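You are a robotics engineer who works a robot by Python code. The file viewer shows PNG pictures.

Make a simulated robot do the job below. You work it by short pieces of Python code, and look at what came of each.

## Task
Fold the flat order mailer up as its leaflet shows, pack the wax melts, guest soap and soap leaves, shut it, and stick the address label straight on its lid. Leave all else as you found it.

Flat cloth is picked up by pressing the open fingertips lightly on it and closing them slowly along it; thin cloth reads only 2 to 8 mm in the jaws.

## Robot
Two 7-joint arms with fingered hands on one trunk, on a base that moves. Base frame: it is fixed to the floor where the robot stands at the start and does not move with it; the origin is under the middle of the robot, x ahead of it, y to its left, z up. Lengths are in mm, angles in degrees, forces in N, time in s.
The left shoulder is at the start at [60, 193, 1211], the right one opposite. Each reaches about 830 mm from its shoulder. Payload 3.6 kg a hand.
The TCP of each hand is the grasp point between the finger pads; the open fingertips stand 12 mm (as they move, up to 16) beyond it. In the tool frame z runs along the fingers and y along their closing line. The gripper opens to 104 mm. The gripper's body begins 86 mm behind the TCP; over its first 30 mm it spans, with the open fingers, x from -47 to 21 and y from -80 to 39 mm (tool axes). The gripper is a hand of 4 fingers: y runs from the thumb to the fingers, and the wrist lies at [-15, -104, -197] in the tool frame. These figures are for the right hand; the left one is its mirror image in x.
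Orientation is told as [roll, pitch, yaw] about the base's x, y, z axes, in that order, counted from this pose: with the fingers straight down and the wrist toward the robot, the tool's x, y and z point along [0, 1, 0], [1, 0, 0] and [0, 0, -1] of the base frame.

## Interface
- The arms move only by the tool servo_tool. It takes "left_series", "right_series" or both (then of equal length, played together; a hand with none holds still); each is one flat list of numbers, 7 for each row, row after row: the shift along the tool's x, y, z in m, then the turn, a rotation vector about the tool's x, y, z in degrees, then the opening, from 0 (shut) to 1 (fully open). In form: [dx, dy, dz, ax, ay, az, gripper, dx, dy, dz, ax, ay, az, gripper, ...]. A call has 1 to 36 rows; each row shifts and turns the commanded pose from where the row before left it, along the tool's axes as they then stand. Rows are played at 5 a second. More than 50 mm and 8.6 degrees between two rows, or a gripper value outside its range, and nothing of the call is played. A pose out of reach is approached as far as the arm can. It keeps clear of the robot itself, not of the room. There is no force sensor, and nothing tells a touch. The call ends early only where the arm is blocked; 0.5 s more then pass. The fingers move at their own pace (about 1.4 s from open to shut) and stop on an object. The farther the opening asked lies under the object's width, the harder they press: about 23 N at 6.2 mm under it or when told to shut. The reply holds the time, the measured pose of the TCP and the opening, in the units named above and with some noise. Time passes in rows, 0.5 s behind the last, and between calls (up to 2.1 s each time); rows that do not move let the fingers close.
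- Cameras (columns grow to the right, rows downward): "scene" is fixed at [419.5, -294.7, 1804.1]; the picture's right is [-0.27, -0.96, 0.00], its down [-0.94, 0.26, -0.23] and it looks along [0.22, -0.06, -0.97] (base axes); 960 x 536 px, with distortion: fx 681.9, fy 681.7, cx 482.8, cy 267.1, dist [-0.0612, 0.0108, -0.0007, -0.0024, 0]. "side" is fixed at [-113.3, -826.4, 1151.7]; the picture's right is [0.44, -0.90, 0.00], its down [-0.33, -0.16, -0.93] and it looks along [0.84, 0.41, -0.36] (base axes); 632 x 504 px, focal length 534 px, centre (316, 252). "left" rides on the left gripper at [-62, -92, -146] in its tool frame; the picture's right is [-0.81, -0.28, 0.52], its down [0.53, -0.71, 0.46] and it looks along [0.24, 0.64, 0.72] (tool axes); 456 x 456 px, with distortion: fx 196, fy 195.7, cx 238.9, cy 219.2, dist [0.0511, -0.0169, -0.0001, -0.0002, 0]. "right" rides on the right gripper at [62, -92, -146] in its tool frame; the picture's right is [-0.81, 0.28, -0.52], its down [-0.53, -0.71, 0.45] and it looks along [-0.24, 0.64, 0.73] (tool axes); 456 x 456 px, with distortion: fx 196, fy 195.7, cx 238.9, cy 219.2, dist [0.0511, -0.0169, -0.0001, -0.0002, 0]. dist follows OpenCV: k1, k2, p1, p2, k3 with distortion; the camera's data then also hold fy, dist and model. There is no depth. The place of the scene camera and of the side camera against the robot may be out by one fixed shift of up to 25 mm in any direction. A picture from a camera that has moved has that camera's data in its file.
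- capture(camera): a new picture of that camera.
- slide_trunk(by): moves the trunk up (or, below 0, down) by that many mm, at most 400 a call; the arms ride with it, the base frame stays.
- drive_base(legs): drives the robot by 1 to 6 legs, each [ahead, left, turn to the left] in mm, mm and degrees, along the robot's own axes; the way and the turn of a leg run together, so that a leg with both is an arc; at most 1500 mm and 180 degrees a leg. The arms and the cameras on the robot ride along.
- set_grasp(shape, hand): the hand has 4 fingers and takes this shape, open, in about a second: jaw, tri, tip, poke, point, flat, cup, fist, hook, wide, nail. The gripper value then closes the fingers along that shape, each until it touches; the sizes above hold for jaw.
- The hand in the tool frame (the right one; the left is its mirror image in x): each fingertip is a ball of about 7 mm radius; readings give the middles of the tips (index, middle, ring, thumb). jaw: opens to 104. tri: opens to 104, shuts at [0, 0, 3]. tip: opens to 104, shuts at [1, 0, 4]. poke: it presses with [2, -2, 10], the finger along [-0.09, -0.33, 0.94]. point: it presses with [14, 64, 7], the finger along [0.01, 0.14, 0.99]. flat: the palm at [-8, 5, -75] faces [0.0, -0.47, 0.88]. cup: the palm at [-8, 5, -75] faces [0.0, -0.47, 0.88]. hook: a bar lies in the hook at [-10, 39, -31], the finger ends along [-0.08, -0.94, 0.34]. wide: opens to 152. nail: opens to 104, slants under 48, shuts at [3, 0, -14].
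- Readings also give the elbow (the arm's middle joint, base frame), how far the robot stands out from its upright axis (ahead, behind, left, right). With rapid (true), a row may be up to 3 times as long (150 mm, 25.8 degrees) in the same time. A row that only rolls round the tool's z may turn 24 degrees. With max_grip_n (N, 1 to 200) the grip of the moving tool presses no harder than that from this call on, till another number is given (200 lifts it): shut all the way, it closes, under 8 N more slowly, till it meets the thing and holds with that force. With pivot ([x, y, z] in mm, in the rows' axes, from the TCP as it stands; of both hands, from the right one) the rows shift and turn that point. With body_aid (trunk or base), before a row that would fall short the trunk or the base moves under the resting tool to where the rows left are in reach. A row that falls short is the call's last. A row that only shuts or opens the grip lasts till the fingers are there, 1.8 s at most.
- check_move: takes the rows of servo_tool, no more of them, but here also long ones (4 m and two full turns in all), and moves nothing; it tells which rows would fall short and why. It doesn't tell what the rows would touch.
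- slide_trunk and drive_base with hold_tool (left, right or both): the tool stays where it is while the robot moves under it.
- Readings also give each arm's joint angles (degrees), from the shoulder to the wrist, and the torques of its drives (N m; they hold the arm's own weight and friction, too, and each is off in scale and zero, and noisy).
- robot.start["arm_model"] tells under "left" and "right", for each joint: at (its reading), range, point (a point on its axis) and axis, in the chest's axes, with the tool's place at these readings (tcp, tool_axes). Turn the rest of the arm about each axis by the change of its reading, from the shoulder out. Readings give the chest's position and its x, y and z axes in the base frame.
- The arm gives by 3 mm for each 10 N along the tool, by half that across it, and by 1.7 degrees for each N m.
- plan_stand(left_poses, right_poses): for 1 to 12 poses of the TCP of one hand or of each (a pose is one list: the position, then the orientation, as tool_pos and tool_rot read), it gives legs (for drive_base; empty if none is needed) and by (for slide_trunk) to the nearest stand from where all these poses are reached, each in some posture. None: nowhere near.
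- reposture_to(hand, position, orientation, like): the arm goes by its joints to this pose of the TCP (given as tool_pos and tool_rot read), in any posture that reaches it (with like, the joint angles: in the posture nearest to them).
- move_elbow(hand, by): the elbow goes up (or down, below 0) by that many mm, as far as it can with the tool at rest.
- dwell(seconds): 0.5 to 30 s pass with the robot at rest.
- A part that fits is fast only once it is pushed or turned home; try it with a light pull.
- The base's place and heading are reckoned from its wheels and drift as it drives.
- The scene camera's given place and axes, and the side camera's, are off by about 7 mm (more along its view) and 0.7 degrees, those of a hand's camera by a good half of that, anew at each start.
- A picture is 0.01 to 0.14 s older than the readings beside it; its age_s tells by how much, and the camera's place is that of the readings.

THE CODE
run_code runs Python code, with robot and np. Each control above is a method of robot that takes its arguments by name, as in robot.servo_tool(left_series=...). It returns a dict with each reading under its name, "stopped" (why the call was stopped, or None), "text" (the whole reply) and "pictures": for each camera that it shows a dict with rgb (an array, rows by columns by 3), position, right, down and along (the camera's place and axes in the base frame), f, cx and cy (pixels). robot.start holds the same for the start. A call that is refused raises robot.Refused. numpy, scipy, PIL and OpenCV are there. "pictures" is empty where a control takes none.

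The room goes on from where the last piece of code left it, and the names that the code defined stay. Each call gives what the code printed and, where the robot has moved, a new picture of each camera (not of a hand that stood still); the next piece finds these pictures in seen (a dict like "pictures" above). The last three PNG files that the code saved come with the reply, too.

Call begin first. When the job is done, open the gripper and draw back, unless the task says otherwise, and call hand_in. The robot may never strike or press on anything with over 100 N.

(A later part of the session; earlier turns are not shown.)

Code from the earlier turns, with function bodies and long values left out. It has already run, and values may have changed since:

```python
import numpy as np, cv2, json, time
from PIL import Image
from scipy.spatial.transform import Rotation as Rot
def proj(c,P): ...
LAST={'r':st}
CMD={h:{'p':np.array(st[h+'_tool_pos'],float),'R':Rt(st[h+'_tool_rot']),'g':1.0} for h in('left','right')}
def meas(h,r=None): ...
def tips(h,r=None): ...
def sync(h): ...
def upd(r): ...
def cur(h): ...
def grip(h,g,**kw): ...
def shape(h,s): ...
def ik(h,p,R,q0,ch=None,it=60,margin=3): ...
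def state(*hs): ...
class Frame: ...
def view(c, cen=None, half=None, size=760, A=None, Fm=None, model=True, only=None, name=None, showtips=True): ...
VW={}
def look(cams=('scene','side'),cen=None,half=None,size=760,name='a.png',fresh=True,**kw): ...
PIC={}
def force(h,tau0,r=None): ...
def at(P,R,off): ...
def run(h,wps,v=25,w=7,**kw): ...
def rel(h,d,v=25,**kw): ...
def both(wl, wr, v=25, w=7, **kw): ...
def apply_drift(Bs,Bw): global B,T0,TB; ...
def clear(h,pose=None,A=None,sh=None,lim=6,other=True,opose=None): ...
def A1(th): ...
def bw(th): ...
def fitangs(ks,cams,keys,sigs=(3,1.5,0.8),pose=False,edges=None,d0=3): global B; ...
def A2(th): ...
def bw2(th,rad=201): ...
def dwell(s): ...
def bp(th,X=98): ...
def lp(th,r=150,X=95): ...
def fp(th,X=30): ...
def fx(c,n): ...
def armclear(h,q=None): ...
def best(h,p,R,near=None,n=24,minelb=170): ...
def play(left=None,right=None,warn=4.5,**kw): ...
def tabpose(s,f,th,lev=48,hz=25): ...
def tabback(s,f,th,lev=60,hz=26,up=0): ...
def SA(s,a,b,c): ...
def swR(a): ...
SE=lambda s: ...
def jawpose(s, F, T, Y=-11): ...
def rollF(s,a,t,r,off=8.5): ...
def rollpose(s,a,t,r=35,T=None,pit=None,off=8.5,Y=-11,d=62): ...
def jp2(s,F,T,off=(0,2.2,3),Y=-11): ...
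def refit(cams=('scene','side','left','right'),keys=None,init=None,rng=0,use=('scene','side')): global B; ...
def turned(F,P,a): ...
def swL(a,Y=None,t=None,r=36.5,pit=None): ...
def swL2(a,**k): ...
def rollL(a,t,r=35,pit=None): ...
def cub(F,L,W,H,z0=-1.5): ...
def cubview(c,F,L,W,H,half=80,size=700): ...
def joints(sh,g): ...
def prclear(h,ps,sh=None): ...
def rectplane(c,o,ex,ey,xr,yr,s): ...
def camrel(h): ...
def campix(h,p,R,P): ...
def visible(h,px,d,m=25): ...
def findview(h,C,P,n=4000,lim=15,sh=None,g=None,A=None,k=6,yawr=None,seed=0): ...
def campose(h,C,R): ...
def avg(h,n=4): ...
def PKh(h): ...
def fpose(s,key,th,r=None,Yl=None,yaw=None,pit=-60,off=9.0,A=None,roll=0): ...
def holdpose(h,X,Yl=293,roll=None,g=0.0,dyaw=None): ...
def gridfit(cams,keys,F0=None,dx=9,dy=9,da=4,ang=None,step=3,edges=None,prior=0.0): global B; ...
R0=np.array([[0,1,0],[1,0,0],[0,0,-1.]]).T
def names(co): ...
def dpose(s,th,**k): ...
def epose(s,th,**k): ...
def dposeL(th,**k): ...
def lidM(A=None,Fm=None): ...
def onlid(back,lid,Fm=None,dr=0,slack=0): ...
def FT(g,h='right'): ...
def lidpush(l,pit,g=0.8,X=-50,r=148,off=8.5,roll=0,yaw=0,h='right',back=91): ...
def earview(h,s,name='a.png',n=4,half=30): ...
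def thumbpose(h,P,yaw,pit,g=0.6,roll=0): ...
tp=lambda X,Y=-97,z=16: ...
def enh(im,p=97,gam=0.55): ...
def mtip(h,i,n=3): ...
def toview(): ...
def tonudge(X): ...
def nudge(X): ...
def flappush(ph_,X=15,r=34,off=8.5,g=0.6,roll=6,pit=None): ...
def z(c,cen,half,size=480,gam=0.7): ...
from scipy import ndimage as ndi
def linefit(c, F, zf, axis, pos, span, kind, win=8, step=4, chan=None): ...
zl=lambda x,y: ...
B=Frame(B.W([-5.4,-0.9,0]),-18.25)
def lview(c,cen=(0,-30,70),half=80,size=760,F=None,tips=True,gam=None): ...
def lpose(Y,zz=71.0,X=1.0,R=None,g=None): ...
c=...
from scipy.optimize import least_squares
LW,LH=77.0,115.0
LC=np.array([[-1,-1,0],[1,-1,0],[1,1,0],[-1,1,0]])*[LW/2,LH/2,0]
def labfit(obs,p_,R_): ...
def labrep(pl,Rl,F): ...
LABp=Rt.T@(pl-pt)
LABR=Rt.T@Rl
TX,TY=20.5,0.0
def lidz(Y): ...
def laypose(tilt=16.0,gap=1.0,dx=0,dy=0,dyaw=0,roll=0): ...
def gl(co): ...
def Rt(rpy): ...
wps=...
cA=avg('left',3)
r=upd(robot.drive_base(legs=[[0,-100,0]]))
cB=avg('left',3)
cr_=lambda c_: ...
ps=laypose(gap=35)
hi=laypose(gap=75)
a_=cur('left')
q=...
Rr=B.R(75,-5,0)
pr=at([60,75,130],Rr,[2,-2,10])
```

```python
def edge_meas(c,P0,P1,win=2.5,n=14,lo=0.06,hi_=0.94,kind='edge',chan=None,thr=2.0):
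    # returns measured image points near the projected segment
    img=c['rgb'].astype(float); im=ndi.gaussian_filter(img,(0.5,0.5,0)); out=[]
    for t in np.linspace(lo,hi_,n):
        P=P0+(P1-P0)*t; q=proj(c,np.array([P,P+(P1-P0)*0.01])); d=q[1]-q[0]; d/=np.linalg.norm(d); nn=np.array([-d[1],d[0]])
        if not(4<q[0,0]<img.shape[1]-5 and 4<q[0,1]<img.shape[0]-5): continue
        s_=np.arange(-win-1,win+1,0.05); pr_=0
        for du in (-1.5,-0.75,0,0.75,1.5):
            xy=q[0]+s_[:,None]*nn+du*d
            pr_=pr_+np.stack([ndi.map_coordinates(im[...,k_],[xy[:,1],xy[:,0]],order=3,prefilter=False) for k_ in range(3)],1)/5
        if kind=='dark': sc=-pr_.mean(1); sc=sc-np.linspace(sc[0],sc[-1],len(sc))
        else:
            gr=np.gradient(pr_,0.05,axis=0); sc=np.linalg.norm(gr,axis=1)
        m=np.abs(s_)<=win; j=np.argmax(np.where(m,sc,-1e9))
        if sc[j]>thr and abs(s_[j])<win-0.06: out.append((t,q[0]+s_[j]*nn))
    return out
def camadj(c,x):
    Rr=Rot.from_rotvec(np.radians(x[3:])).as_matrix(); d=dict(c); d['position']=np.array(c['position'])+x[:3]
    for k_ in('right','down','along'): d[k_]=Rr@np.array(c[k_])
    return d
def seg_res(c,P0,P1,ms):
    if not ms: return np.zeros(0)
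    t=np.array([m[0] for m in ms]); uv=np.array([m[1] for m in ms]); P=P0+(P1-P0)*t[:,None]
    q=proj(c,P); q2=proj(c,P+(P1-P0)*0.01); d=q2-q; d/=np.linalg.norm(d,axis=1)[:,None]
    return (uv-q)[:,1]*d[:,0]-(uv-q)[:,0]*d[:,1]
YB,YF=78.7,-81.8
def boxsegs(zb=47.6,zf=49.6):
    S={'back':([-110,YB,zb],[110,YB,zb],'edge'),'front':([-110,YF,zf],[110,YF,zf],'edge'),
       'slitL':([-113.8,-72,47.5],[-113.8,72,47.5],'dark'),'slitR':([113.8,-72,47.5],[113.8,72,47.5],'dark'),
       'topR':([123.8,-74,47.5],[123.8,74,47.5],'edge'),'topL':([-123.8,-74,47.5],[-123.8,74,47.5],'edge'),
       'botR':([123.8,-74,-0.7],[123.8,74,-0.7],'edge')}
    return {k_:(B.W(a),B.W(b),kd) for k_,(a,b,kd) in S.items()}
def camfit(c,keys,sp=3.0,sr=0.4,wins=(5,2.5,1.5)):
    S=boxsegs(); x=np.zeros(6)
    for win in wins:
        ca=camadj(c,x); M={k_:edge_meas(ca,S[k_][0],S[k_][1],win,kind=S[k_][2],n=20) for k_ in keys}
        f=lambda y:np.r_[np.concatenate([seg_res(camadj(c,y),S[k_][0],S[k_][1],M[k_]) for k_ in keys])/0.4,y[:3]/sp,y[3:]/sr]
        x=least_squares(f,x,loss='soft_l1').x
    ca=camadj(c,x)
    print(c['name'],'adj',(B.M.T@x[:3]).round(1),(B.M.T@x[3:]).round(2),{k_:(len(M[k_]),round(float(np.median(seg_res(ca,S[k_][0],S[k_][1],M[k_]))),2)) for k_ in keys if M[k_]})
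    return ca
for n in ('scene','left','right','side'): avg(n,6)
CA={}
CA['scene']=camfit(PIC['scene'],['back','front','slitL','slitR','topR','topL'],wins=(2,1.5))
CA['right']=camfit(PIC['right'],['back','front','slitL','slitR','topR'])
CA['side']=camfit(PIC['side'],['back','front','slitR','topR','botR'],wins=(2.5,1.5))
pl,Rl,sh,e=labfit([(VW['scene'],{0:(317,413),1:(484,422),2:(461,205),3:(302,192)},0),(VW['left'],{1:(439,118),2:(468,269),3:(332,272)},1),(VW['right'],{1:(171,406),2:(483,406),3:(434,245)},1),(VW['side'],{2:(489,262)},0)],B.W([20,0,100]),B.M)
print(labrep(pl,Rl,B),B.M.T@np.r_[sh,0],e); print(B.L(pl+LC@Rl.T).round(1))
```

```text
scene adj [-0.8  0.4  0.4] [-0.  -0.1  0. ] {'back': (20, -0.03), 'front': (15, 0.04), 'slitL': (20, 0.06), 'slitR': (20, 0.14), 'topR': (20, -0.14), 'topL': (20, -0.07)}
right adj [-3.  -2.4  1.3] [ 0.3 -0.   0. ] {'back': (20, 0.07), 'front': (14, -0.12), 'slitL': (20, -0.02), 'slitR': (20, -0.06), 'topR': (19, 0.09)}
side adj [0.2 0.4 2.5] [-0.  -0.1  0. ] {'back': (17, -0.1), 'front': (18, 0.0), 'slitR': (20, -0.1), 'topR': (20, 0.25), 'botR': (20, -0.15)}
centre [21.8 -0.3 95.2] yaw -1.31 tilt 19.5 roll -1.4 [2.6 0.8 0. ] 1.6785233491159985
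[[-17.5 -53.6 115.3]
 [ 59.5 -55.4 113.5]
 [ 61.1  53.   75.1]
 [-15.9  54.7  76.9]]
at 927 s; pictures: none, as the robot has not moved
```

```python
apply_drift(B,Frame(B.W([2.7,1.6,0]),B.yaw))
def labedge(cams,pl,Rl,wins=(3,1.5),skip=None,show=True):
    global LW,LH
    x=np.zeros(6)
    E={'near':(0,1),'right':(1,2),'far':(2,3),'left':(3,0)}
    cor=lambda x:pl+x[:3]+LC@(Rot.from_rotvec(np.radians(x[3:6])).as_matrix()@Rl).T
    for win in wins:
        W=cor(x); M=[]
        for c_,ed in cams:
            for k_,(lo,hi_) in ed.items():
                a,b=E[k_]; M.append((c_,a,b,edge_meas(c_,W[a],W[b],win,n=14,lo=lo,hi_=hi_,thr=4),k_))
        def f(y):
            W=cor(y); return np.r_[np.concatenate([seg_res(c_,W[a],W[b],m) for c_,a,b,m,_ in M])/0.3,y[:3]/5,y[3:]/3]
        x=least_squares(f,x,loss='soft_l1').x
    W=cor(x)
    if show: print({(c_['name'][:2],k_):(len(m),round(float(np.median(seg_res(c_,W[a],W[b],m))),2)) for c_,a,b,m,k_ in M if m})
    return pl+x[:3],Rot.from_rotvec(np.radians(x[3:6])).as_matrix()@Rl
def labmeas(n=5,far=(.06,.94),pred=None,pic=True,useleft=True):
    global LABp,LABR,pl,Rl
    for nme in ('scene','left','right','side'): avg(nme,n)
    CA['scene']=camfit(PIC['scene'],['back','front','slitL','slitR','topR','topL'],wins=(2,1.5))
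    CA['right']=camfit(PIC['right'],['back','front','slitL','slitR','topR'],wins=(3,1.5))
    CA['left']=PIC['left']; CA['side']=PIC['side']
    pt_,Rt_=meas('left')[:2]
    p_,R_=pred if pred else (pt_+Rt_@LABp,Rt_@LABR)
    cams=[(CA['scene'],{'right':(.06,.94),'far':far,'left':(.06,.94),'near':(.03,.2)}),(CA['right'],{'right':(.06,.94),'far':far,'left':(.05,.7),'near':(.75,.97)})]
    if useleft: cams.append((CA['left'],{'right':(.06,.94),'far':(.06,.94),'left':(.05,.35),'near':(.7,.97)}))
    pl,Rl=labedge(cams,p_,R_)
    LABp=Rt_.T@(pl-pt_); LABR=Rt_.T@Rl
    print(labrep(pl,Rl,B)); W=B.L(pl+LC@Rl.T); print(W.round(1).tolist(),'far gap',(W[2:,2]-lidz(W[2:,1])).round(1))
    if pic:
        ims=[]
        for nme in ('scene','left','right','side'):
            vv=view(CA[nme],[20,10,60],100,640,model=False); im=vv['im']
            cv2.polylines(im,[np.round(proj(vv,pl+LC@Rl.T)*8).astype(np.int32)],True,(255,0,0),1,cv2.LINE_AA,3); ims.append(im)
        Image.fromarray(np.vstack([np.hstack(ims[:2]),np.hstack(ims[2:])])).save('a.png')
pl=pl+B.M@[2.7,1.6,0]
labmeas(pred=(pl,Rl))
print(LABp.round(1))
```

```text
drift [ 0.7 -3.1  0. ] 0.00
scene adj [-0.7  0.4  0.4] [-0.  -0.1  0. ] {'back': (20, -0.05), 'front': (15, 0.05), 'slitL': (20, 0.06), 'slitR': (20, 0.14), 'topR': (20, -0.14), 'topL': (20, -0.06)}
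right adj [-0.3 -0.9  1.3] [ 0.3 -0.   0. ] {'back': (20, 0.09), 'front': (14, -0.1), 'slitL': (20, -0.04), 'slitR': (20, -0.05), 'topR': (19, 0.1)}
{('sc', 'right'): (14, 0.12), ('sc', 'far'): (14, 0.14), ('sc', 'left'): (14, -0.45), ('sc', 'near'): (14, -0.37), ('ri', 'right'): (14, 0.02), ('ri', 'far'): (14, -0.04), ('ri', 'left'): (14, -0.08), ('ri', 'near'): (14, 0.09), ('le', 'right'): (14, 0.5), ('le', 'far'): (14, 0.05), ('le', 'left'): (14, -0.15), ('le', 'near'): (13, 0.22)}
centre [21.8 -0.6 95.8] yaw -1.23 tilt 19.9 roll -1.1
[[-17.4, -53.9, 116.2], [59.5, -55.5, 114.7], [61.1, 52.6, 75.5], [-15.9, 54.3, 77.0]] far gap [27.6 29.1]
[-1.1 -2.7 50.3]
at 927 s; pictures: a.png
```

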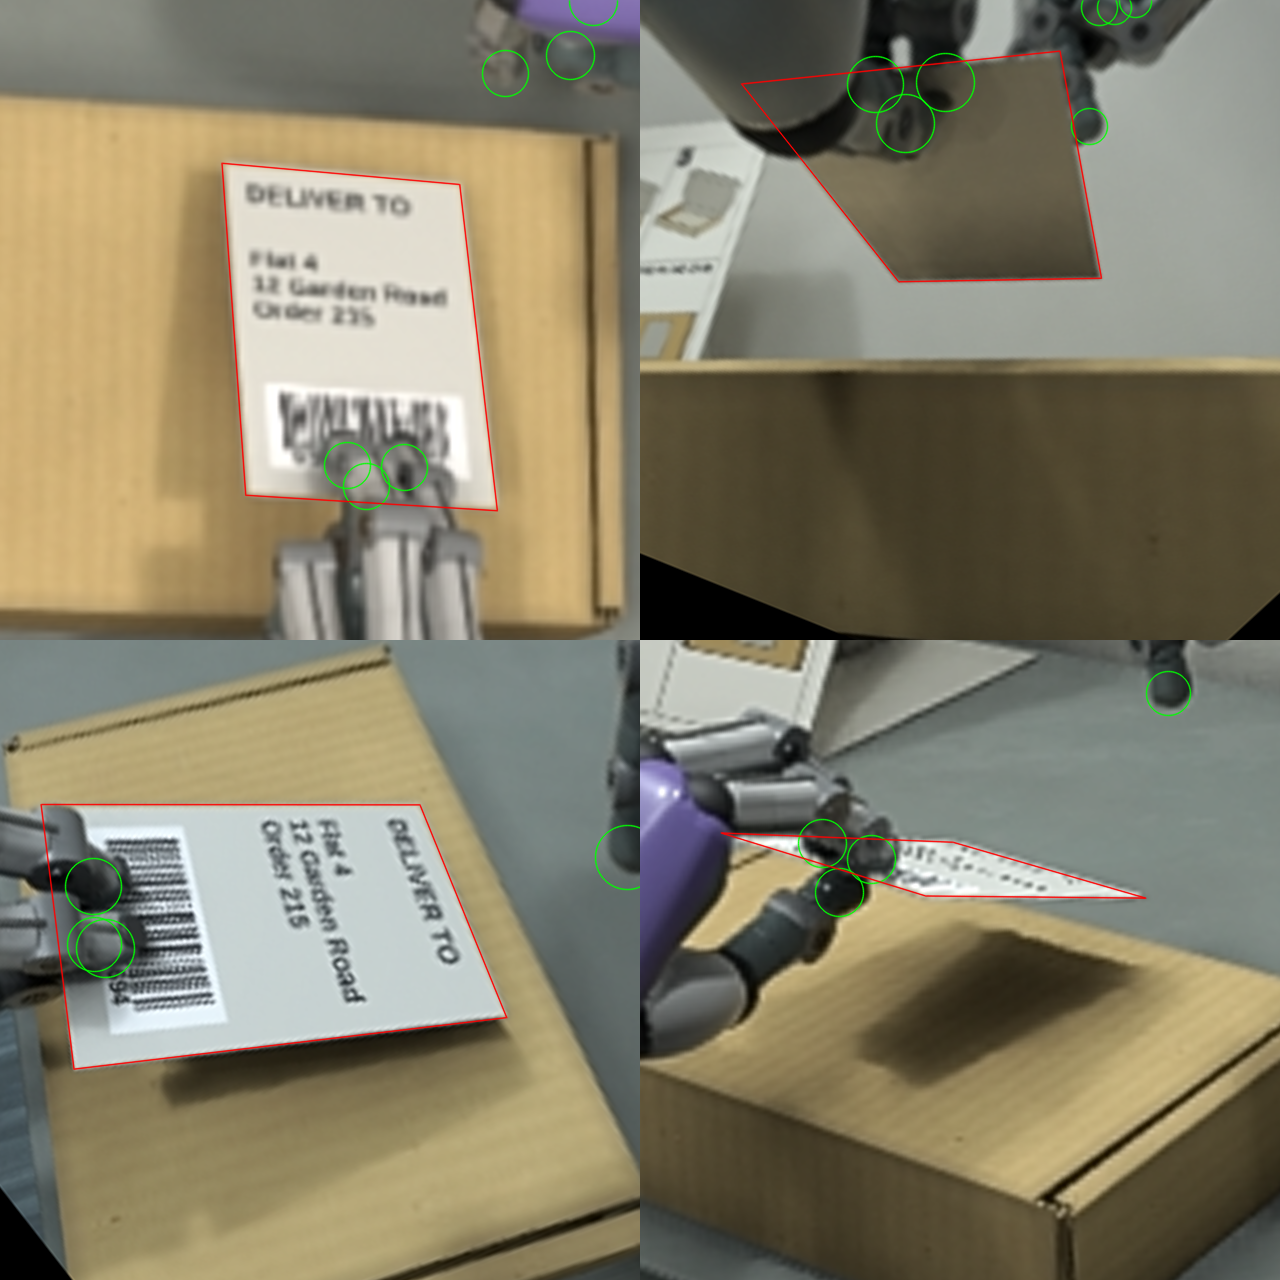

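```python
def labgo(tilt,gap,v=4,w=2,**kw):
    ps=laypose(tilt,gap,**kw); pm,Rm=meas('left')[:2]
    dp=CMD['left']['p']-pm; dR=CMD['left']['R']@Rm.T
    print('left clear',clear('left',ps,sh='jaw',other=False,lim=12),'pitch',Rot.from_matrix(B.M.T@ps[1]@R0.T).as_euler('xyz',degrees=True).round(1))
    return (ps[0]+dp*kw.get('k',0.5),dR@ps[1],0.0)
RP=B.R(75,-8,0)
def pinpose(X,Y,h): return (at([X,Y,lidz(Y)+7+h],RP,PKh('right')),RP,0.0)
wl=labgo(18,5)
print(clear('right',pinpose(TX,52,25),sh='poke',opose=wl,lim=15))
both([wl+(6,)],[pinpose(TX+10,58,50)+(15,),pinpose(TX,53,26)+(10,)])
labmeas(far=(.06,.94))
state(); print([B.L(t).round(1).tolist() for t in tips('right')],[B.L(t).round(1).tolist() for t in tips('left')])
```

```text
left clear {} pitch [ 19.  -77.9  72.8]
{}
  [left off by [ 3.5 -2.9  1. ] mm, 0.4 deg; joint 2 margin 40]
scene adj [-0.9 -0.5  0.1] [-0.  -0.1  0.1] {'back': (18, -0.05), 'front': (16, 0.02), 'slitL': (20, 0.05), 'slitR': (20, 0.11), 'topR': (19, -0.14), 'topL': (20, -0.05)}
right adj [-0.6 -1.6 -0.6] [0.5 0.2 0.1] {'back': (20, 0.22), 'front': (13, -0.19), 'slitL': (20, -0.06), 'slitR': (19, -0.45), 'topR': (16, 0.7)}
{('sc', 'right'): (14, -0.08), ('sc', 'far'): (14, 0.06), ('sc', 'left'): (14, -0.21), ('sc', 'near'): (14, -0.3), ('ri', 'right'): (14, -0.01), ('ri', 'far'): (14, -0.05), ('ri', 'left'): (14, -0.09), ('ri', 'near'): (14, 0.06), ('le', 'right'): (9, 0.95), ('le', 'near'): (14, -0.47)}
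centre [22.8  1.2 70.9] yaw 0.10 tilt 17.8 roll -0.0
[[-15.6, -53.6, 88.5], [61.4, -53.4, 88.5], [61.2, 56.0, 53.2], [-15.8, 55.9, 53.3]] far gap [5.3 5.4]
left [462.7, -593.7, 867.0] [18.8, -77.8, -35.3] err [-3.9 -2.4  1. ] w 2.6 q [20.6, 16.7, -41.6, 90.7, 54.0, 54.2, -52.9] elb [111.3, -283.4, 897.4]
right [559.6, -637.6, 890.5] [-0.1, -7.9, 56.9] err [-1.   0.3 -0.8] w 0.0 q [86.5, 17.0, -64.6, 67.2, 84.3, -55.2, -37.5] elb [228.0, -865.7, 1071.1]
[[34.5, 56.0, 104.4], [47.3, 64.0, 153.4], [55.5, 78.1, 161.0], [41.8, 49.7, 147.6]] [[32.9, -42.8, 89.0], [15.0, -43.3, 90.0], [1.1, -113.0, 95.0], [24.5, -47.2, 78.3]]
at 929 s; pictures: scene, right, left, side, a.png
```

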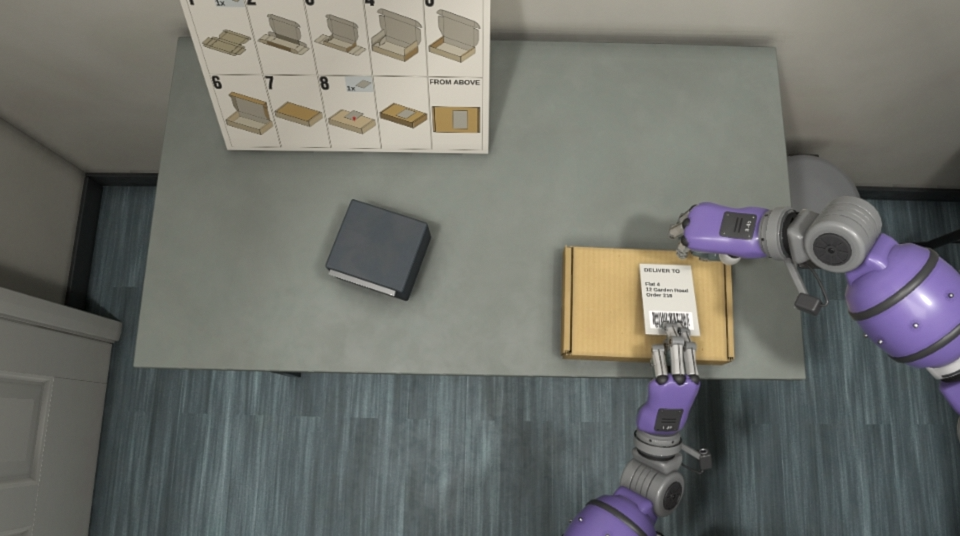

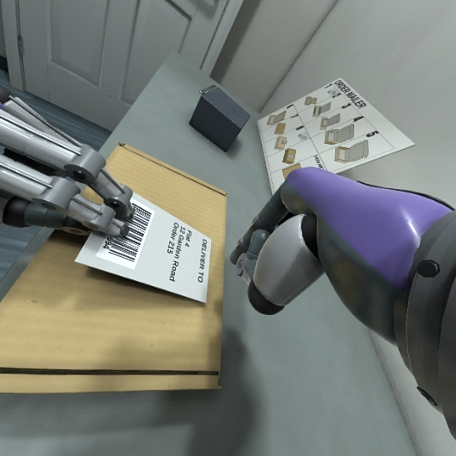

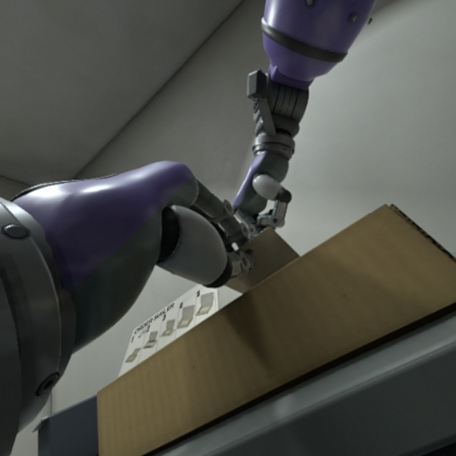

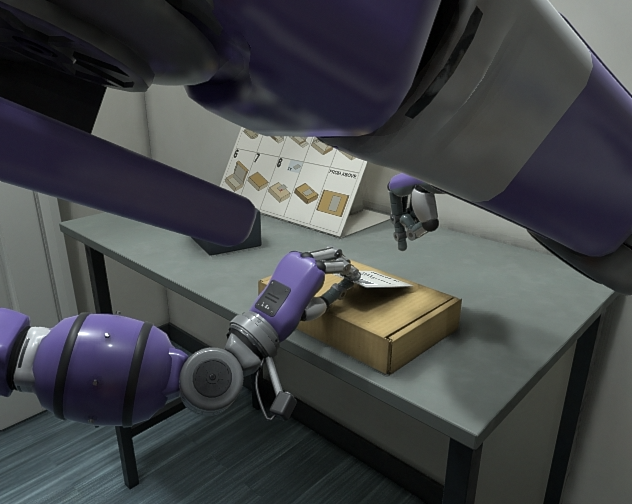

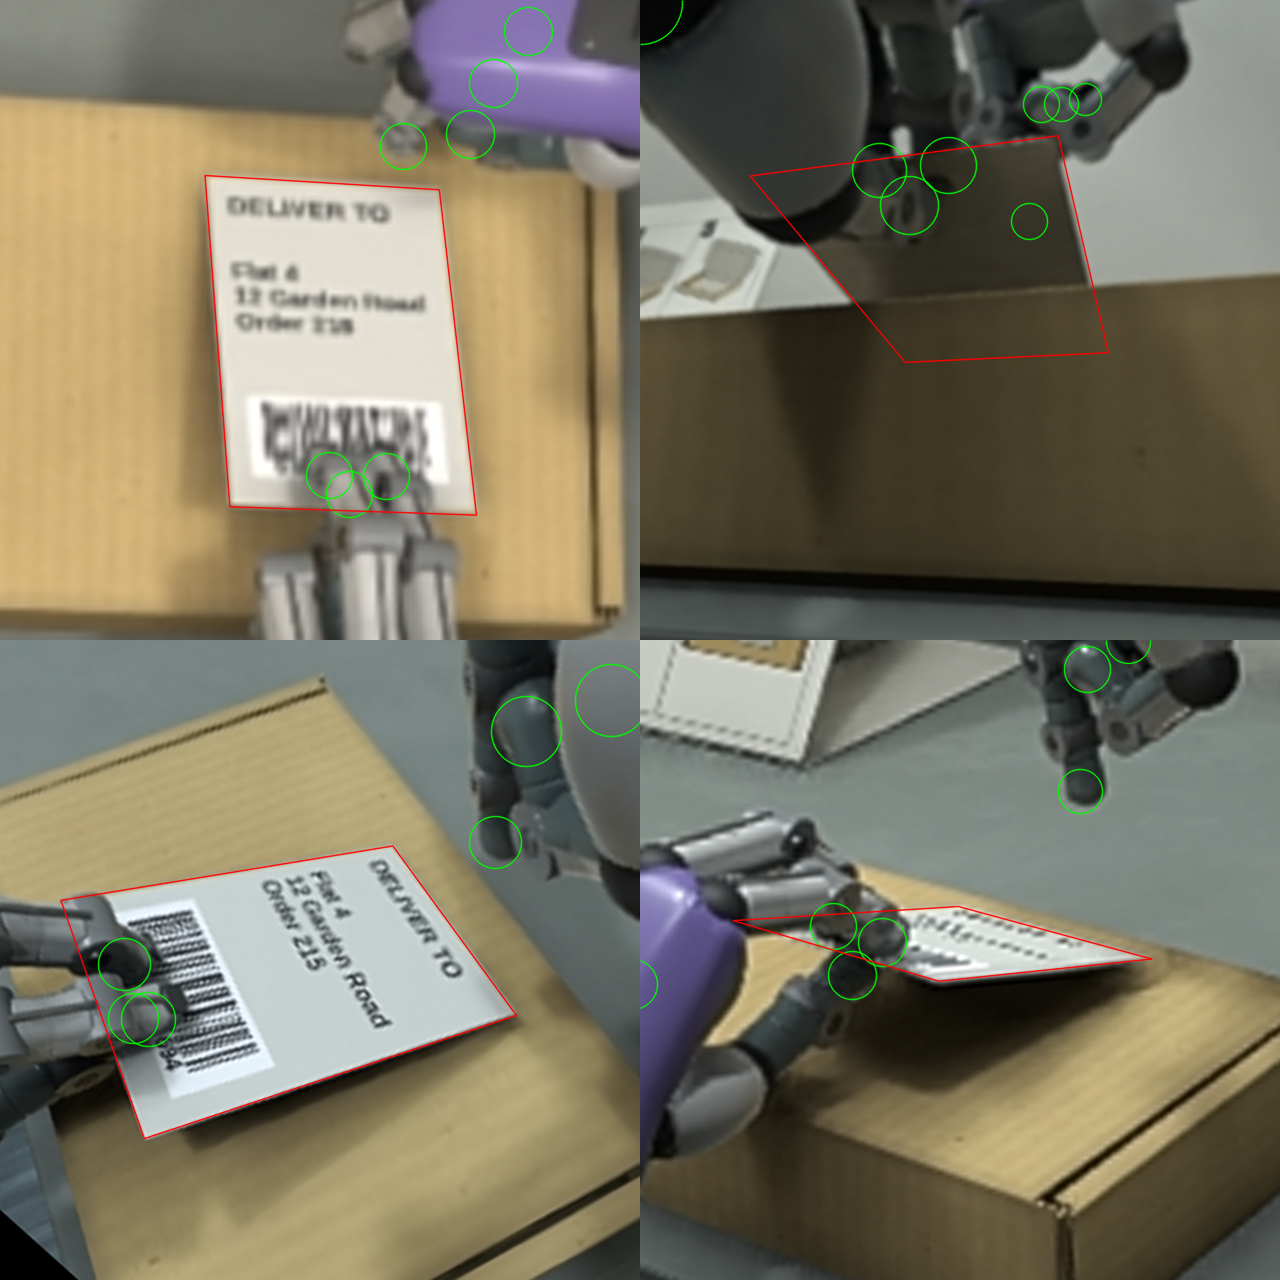

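```python
both([(CMD['left']['p']+B.M@[-2.3,0.3,-2.5],CMD['left']['R'],0.0,2)],[pinpose(TX+1,53,22)+(12,)])
rel('left',[0,0,-6.5],v=1.5)
pt_,Rt_=meas('left')[:2]
Rl2=Rot.from_rotvec(B.M[:,0]*np.radians(2)).as_matrix()@Rt_@LABR
labmeas(pred=(pt_+Rt_@LABp+[0,0,1.8],Rl2),far=(.06,.45),useleft=False)
state(); print([B.L(t).round(1).tolist() for t in tips('right')],[B.L(t).round(1).tolist() for t in tips('left')])
```

```text
scene adj [-0.8 -0.1  0.1] [-0.  -0.1  0.1] {'back': (14, -0.06), 'front': (18, 0.02), 'slitL': (20, 0.06), 'slitR': (18, 0.11), 'topR': (19, -0.13), 'topL': (20, -0.04)}
right adj [-0.1 -0.9 -1.4] [0.7 0.2 0.1] {'back': (17, 0.31), 'front': (14, -0.13), 'slitL': (20, -0.08), 'slitR': (19, -0.69), 'topR': (18, 0.74)}
{('sc', 'right'): (14, -0.13), ('sc', 'far'): (12, -0.18), ('sc', 'left'): (14, -0.17), ('sc', 'near'): (14, -0.49), ('ri', 'right'): (14, -0.19), ('ri', 'far'): (14, 0.0), ('ri', 'left'): (14, -0.13), ('ri', 'near'): (14, 0.08)}
centre [19.7  2.1 63.1] yaw 0.24 tilt 15.3 roll -1.0
[[-18.3, -53.6, 79.0], [58.7, -53.2, 77.6], [57.7, 57.7, 47.3], [-19.3, 57.4, 48.7]] far gap [-0.6  0.8]
left [465.1, -590.0, 857.5] [18.9, -77.8, -35.2] err [-2.5 -0.8  0.5] w 3.3 q [21.1, 16.7, -41.9, 88.5, 53.3, 55.5, -51.2] elb [116.6, -286.8, 898.1]
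right [557.2, -629.1, 862.4] [-0.1, -7.9, 56.9] err [-1.4 -1.3 -0.9] w 0.0 q [84.7, 15.5, -66.5, 64.7, 84.4, -52.0, -39.4] elb [233.6, -853.6, 1060.2]
[[27.2, 51.1, 76.3], [40.0, 59.1, 125.3], [48.2, 73.1, 132.9], [34.5, 44.7, 119.5]] [[27.9, -42.3, 79.2], [9.6, -43.2, 79.0], [-3.0, -111.9, 85.5], [18.8, -46.7, 68.7]]
at 931 s; pictures: scene, right, left, side, a.png
```

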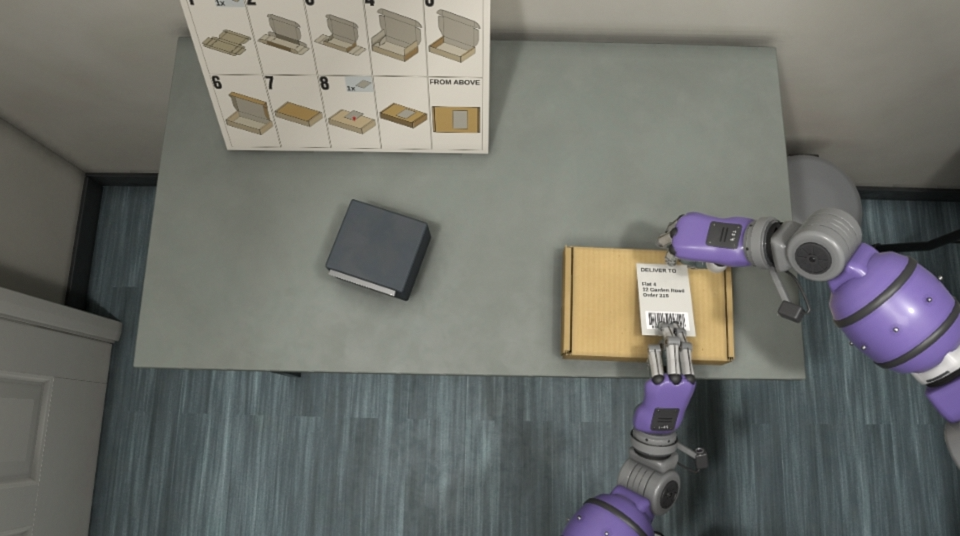

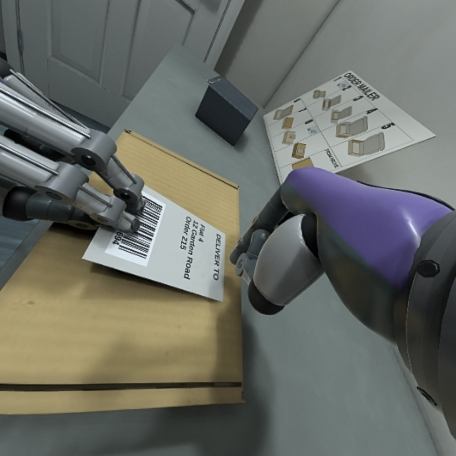

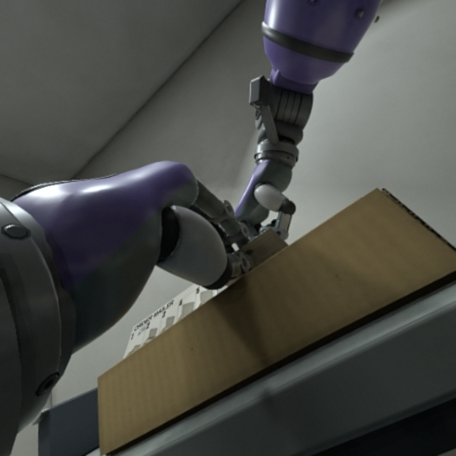

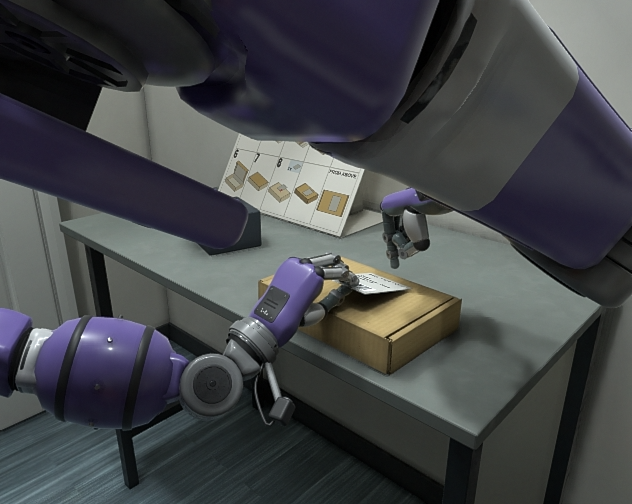

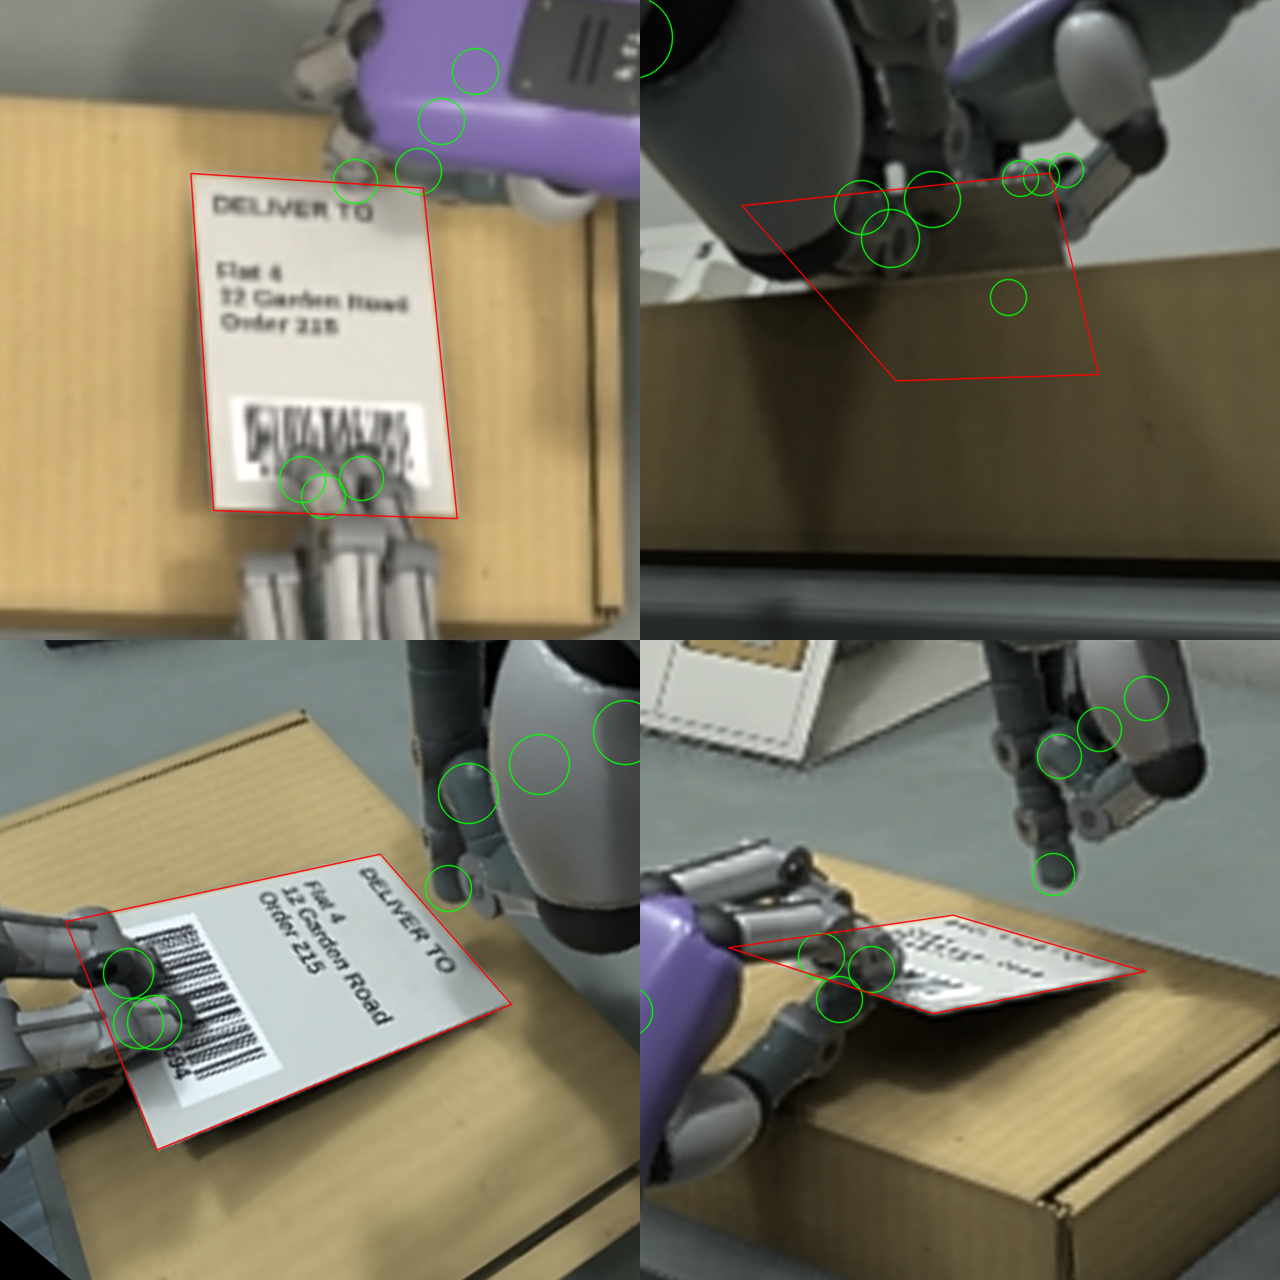

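```python
pr_,Rr_=meas('right')[:2]; PO=Rr_.T@(tips('right')[0]-pr_); print('poke offset',PO.round(1))
def pinpose(X,Y,zc): return (at([X,Y,zc],RP,PO),RP,0.0)
both([(CMD['left']['p']+B.M@[0.4,0,-3],CMD['left']['R'],0.0,1)],[pinpose(19,50,64)+(5,)])
tr0=np.array(LAST['r']['right_joint torques']); tip=B.L(tips('right')[0]); print('tip',tip.round(1))
ex=np.array([19.5,50.0,64])-tip; ex=np.clip(ex,-2,2)
for zc in (60,58,56.5):
    run('right',[pinpose(19+ex[0],50+ex[1],zc)],v=1.2)
    print(zc,B.L(tips('right')[0]).round(1),force('right',tr0).round(1))
def closeup(name='a.png',n=4):
    for nme in ('scene','right','side','left'): avg(nme,n)
    ims=[view(PIC['scene'],[20,0,50],85,640,model=False)['im'],view(PIC['right'],[20,10,50],85,640,model=False)['im'],view(PIC['side'],[20,0,55],85,640,model=False)['im'],view(PIC['left'],[20,-45,60],45,640,model=False)['im']]
    Image.fromarray(np.vstack([np.hstack(ims[:2]),np.hstack(ims[2:])])).save(name)
closeup(); print([B.L(t).round(1).tolist() for t in tips('left')])
```

```text
poke offset [ 2.  -0.1  3. ]
tip [20.2 48.7 63.8]
60 [20.  51.6 58.8] [-3.1 -1.8  2.2]
58 [19.5 52.2 57.2] [-0.3  0.3  0.3]
56.5 [19.5 51.2 55.6] [-2.5 -1.7  1.3]
[[26.7, -40.9, 77.0], [11.2, -43.3, 77.5], [-3.4, -111.9, 83.1], [19.5, -46.5, 66.3]]
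at 935 s; pictures: scene, right, left, side, a.png
```

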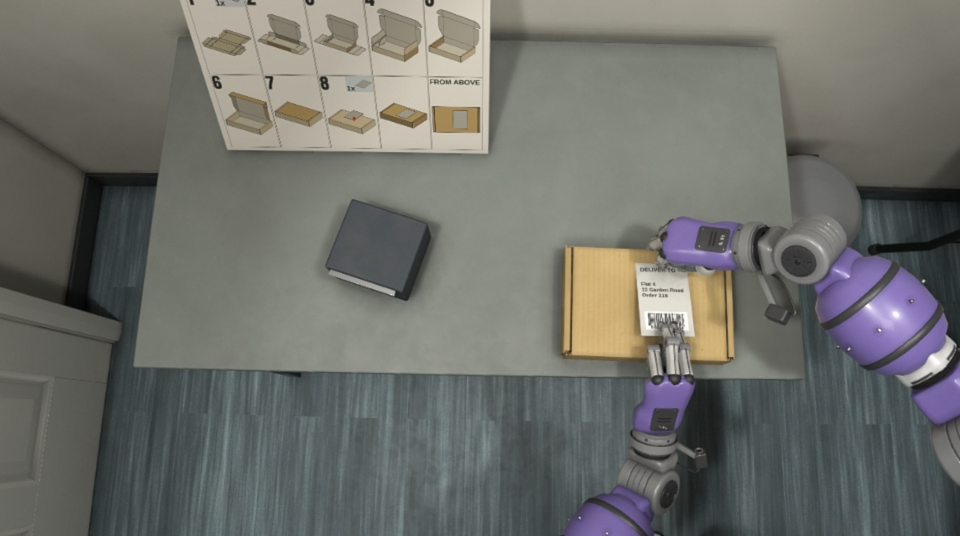

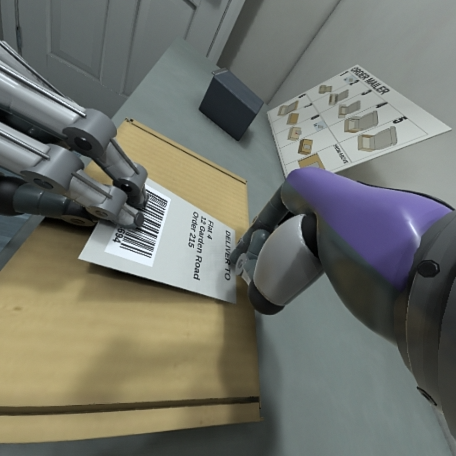

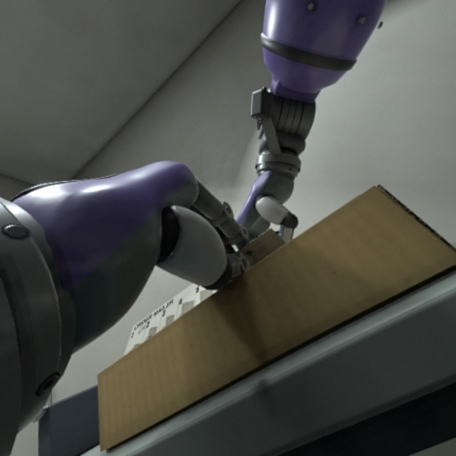

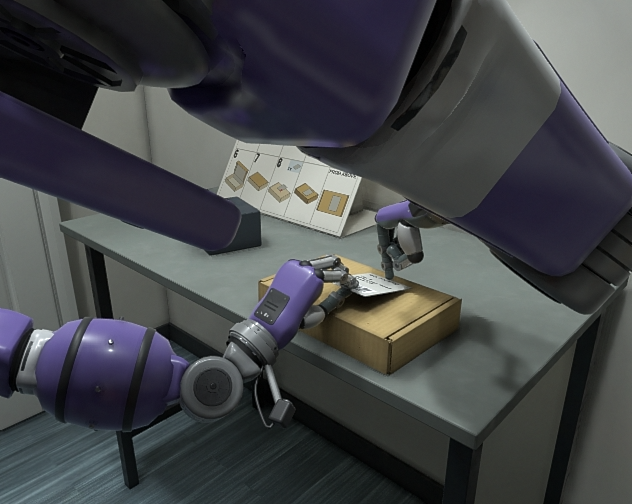

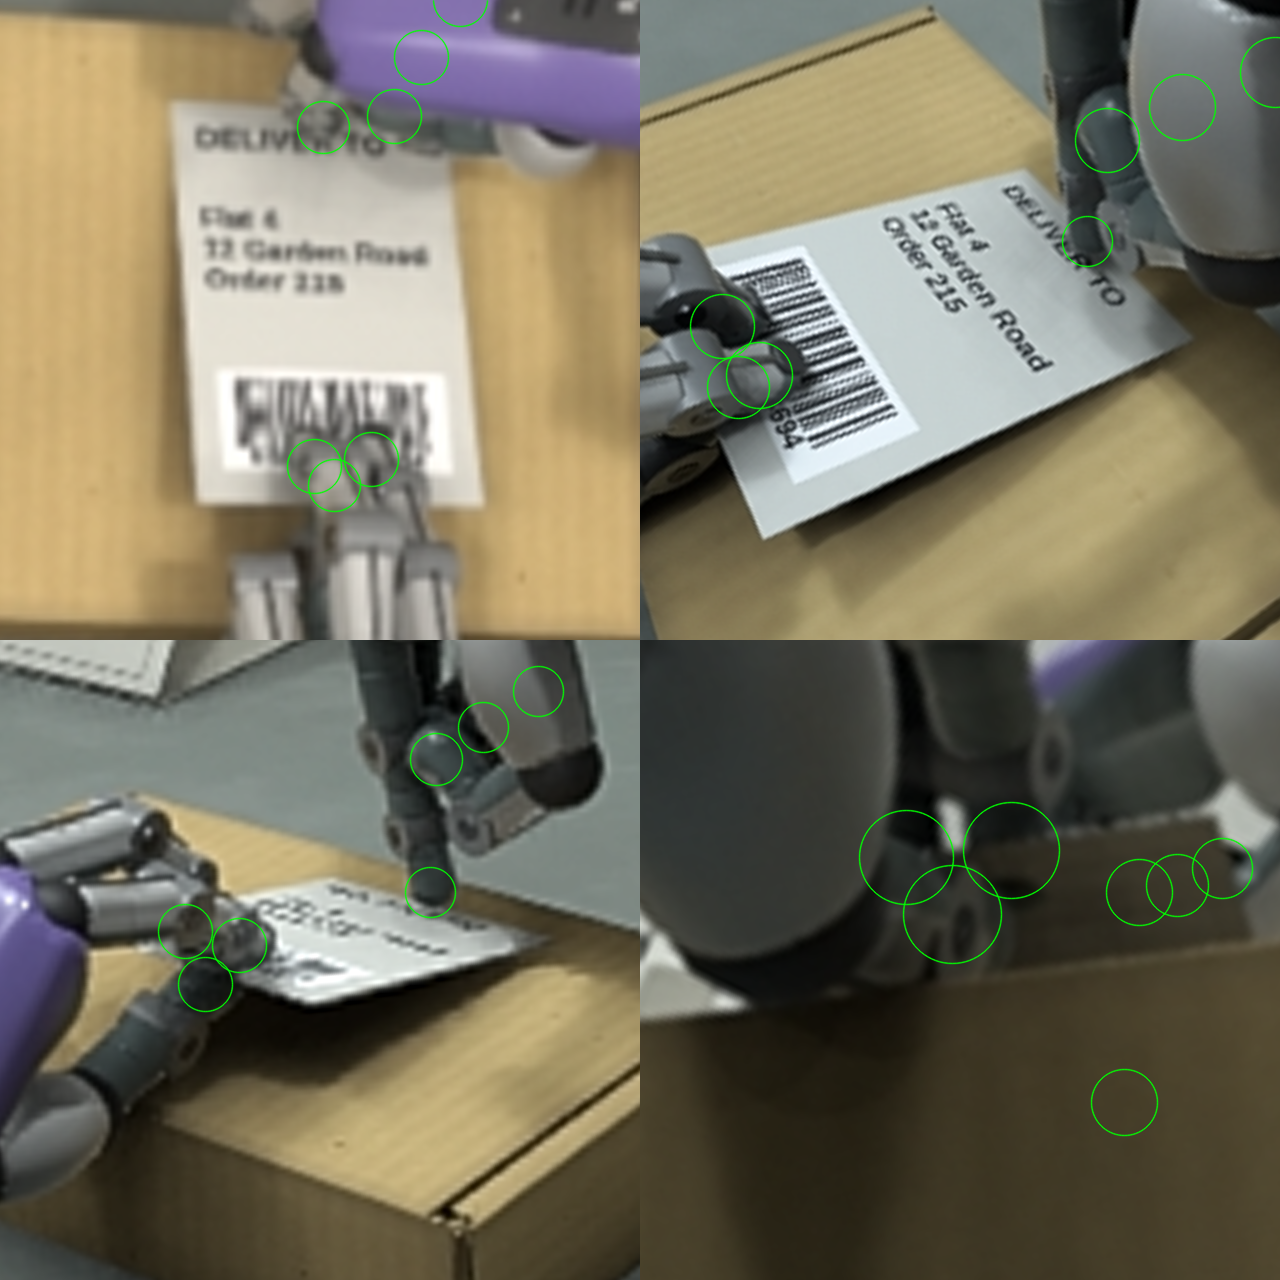

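```python
tr0=np.array(LAST['r']['right_joint torques'])
for zc in (55.2,54.0,52.8,51.8):
    run('right',[pinpose(19+ex[0],49.5+ex[1],zc)],v=1.2)
    F_=force('right',tr0); tip=B.L(tips('right')[0]); print(zc,tip.round(1),F_.round(1),B.L(meas('right')[0]).round(1))
    if F_[2]<-2.5 or tip[2]-zc>0.8: break
closeup(); print([B.L(t).round(1).tolist() for t in tips('left')])
```

```text
55.2 [18.1 51.3 56.2] [ 0.3  2.9 -3.7] [21.3 52.4 58.6]
[[26.8, -40.9, 77.0], [11.3, -43.3, 77.5], [-3.2, -112.0, 83.1], [18.6, -46.3, 65.7]]
at 936 s; pictures: scene, side, a.png
```

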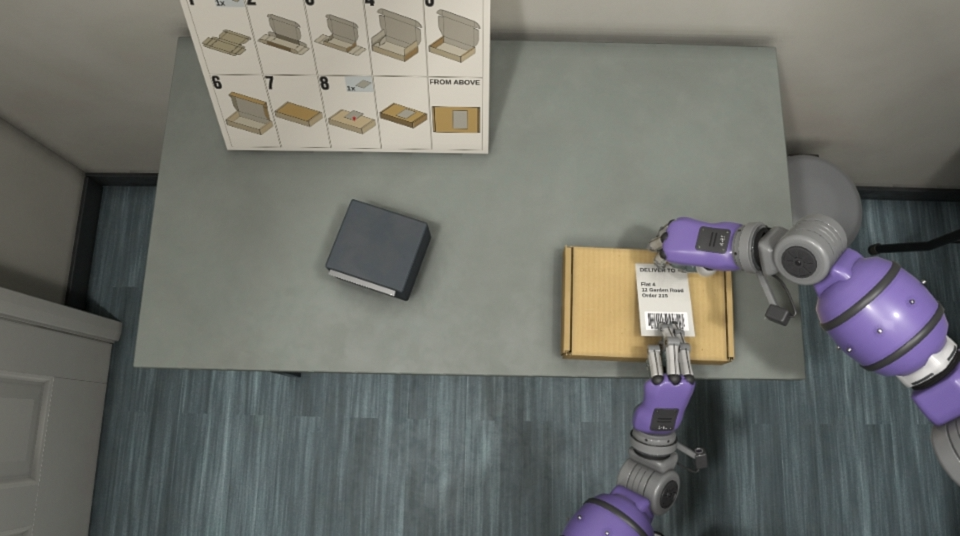

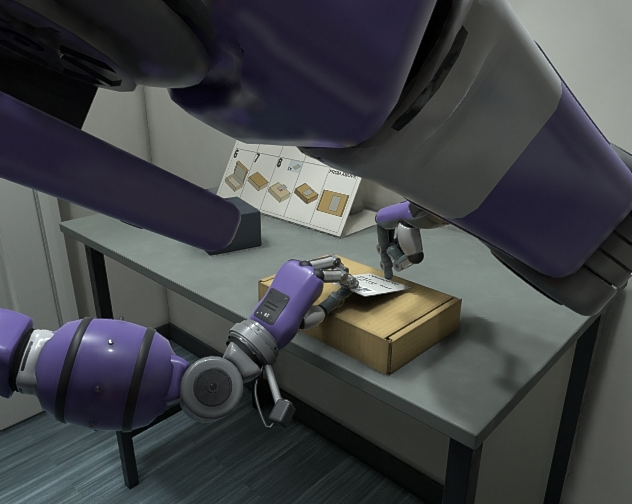

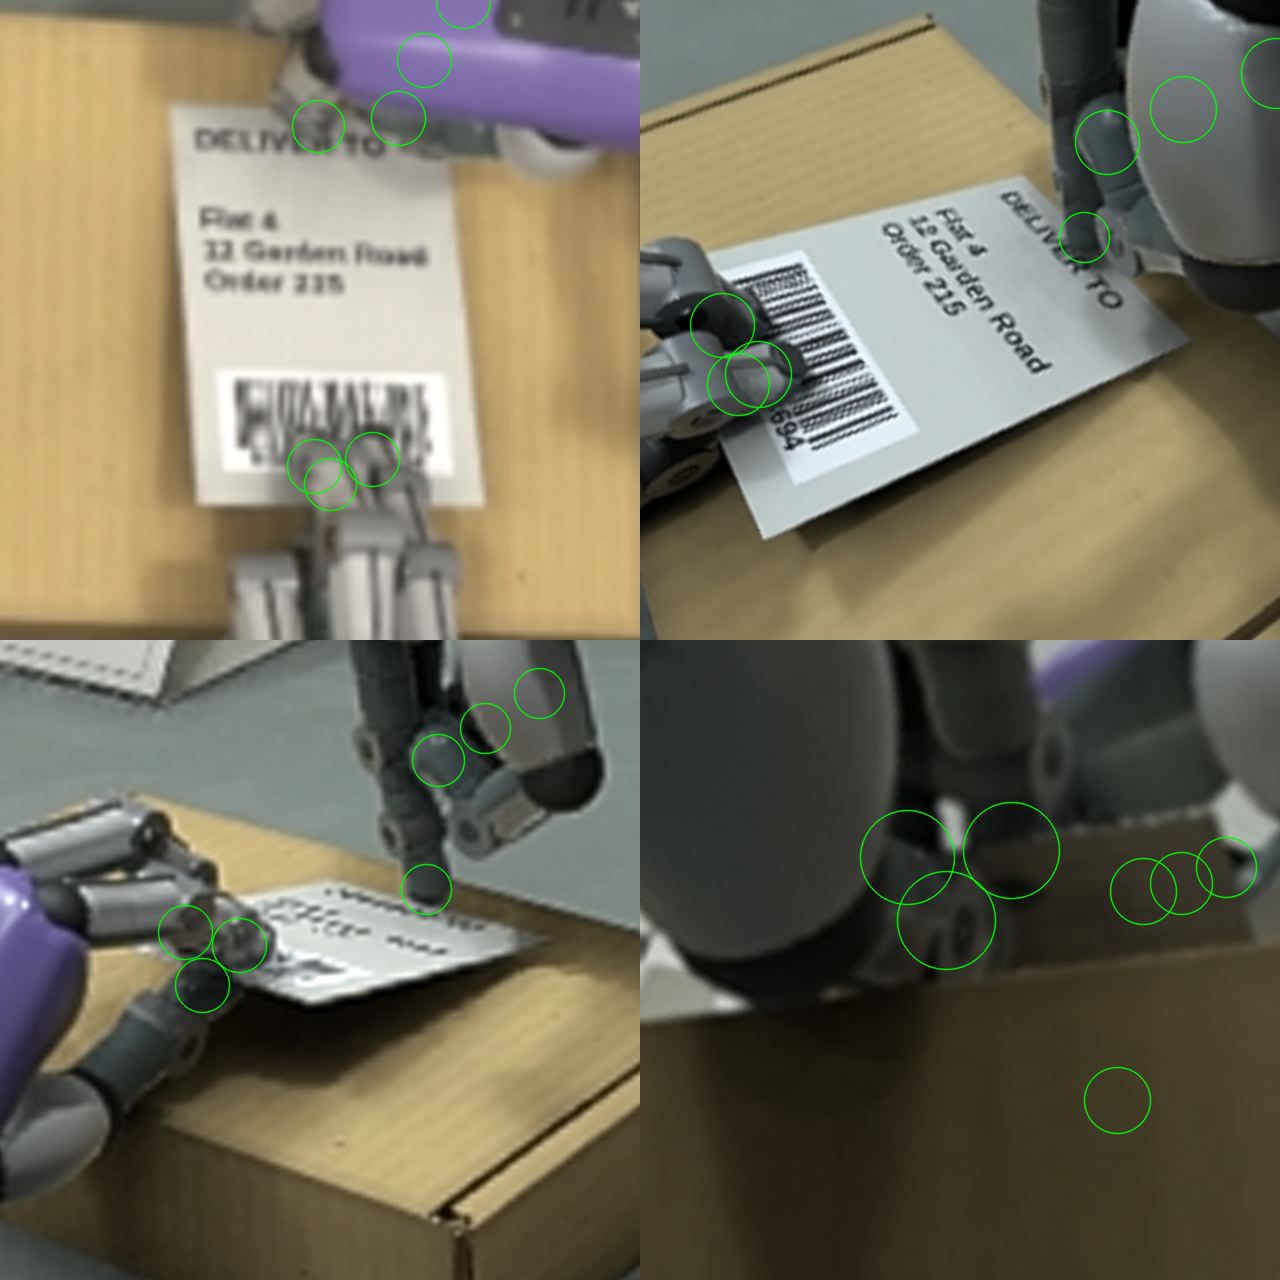

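```python
run('right',[pinpose(19+ex[0],49.5+ex[1],54.0)],v=1.2)
print(B.L(tips('right')[0]).round(1),force('right',tr0).round(1))
tl0=np.array(LAST['r']['left_joint torques'])
run('left',[(CMD['left']['p']+[0,0,0.7],None,0.07)],v=1)
upd(robot.dwell(seconds=0.6))
print(B.L(tips('right')[0]).round(1),force('right',tr0).round(1),force('left',tl0).round(1))
closeup(); print([B.L(t).round(1).tolist() for t in tips('left')]); state()
```

```text
[19.4 51.  55.7] [-1.4  0.  -4.5]
[27.1 45.7 56.9] [-1.   0.1 -3.6] [-0.4  0.6  0.3]
[[26.9, -40.9, 78.7], [11.0, -42.8, 79.7], [-3.2, -112.0, 83.6], [19.1, -46.4, 64.1]]
left [465.1, -589.7, 855.6] [18.8, -77.8, -35.1] err [-2.3 -0.1  0.9] w 6.4 q [21.1, 16.6, -42.0, 88.0, 53.1, 55.8, -50.8] elb [117.9, -285.9, 901.6]
right [558.9, -621.9, 841.1] [-0.1, -7.9, 56.9] err [-0.8 -1.3  1. ] w 0.0 q [83.0, 13.3, -66.5, 61.1, 84.2, -50.3, -42.1] elb [232.9, -843.9, 1052.3]
at 938 s; pictures: scene, left, side, a.png
```

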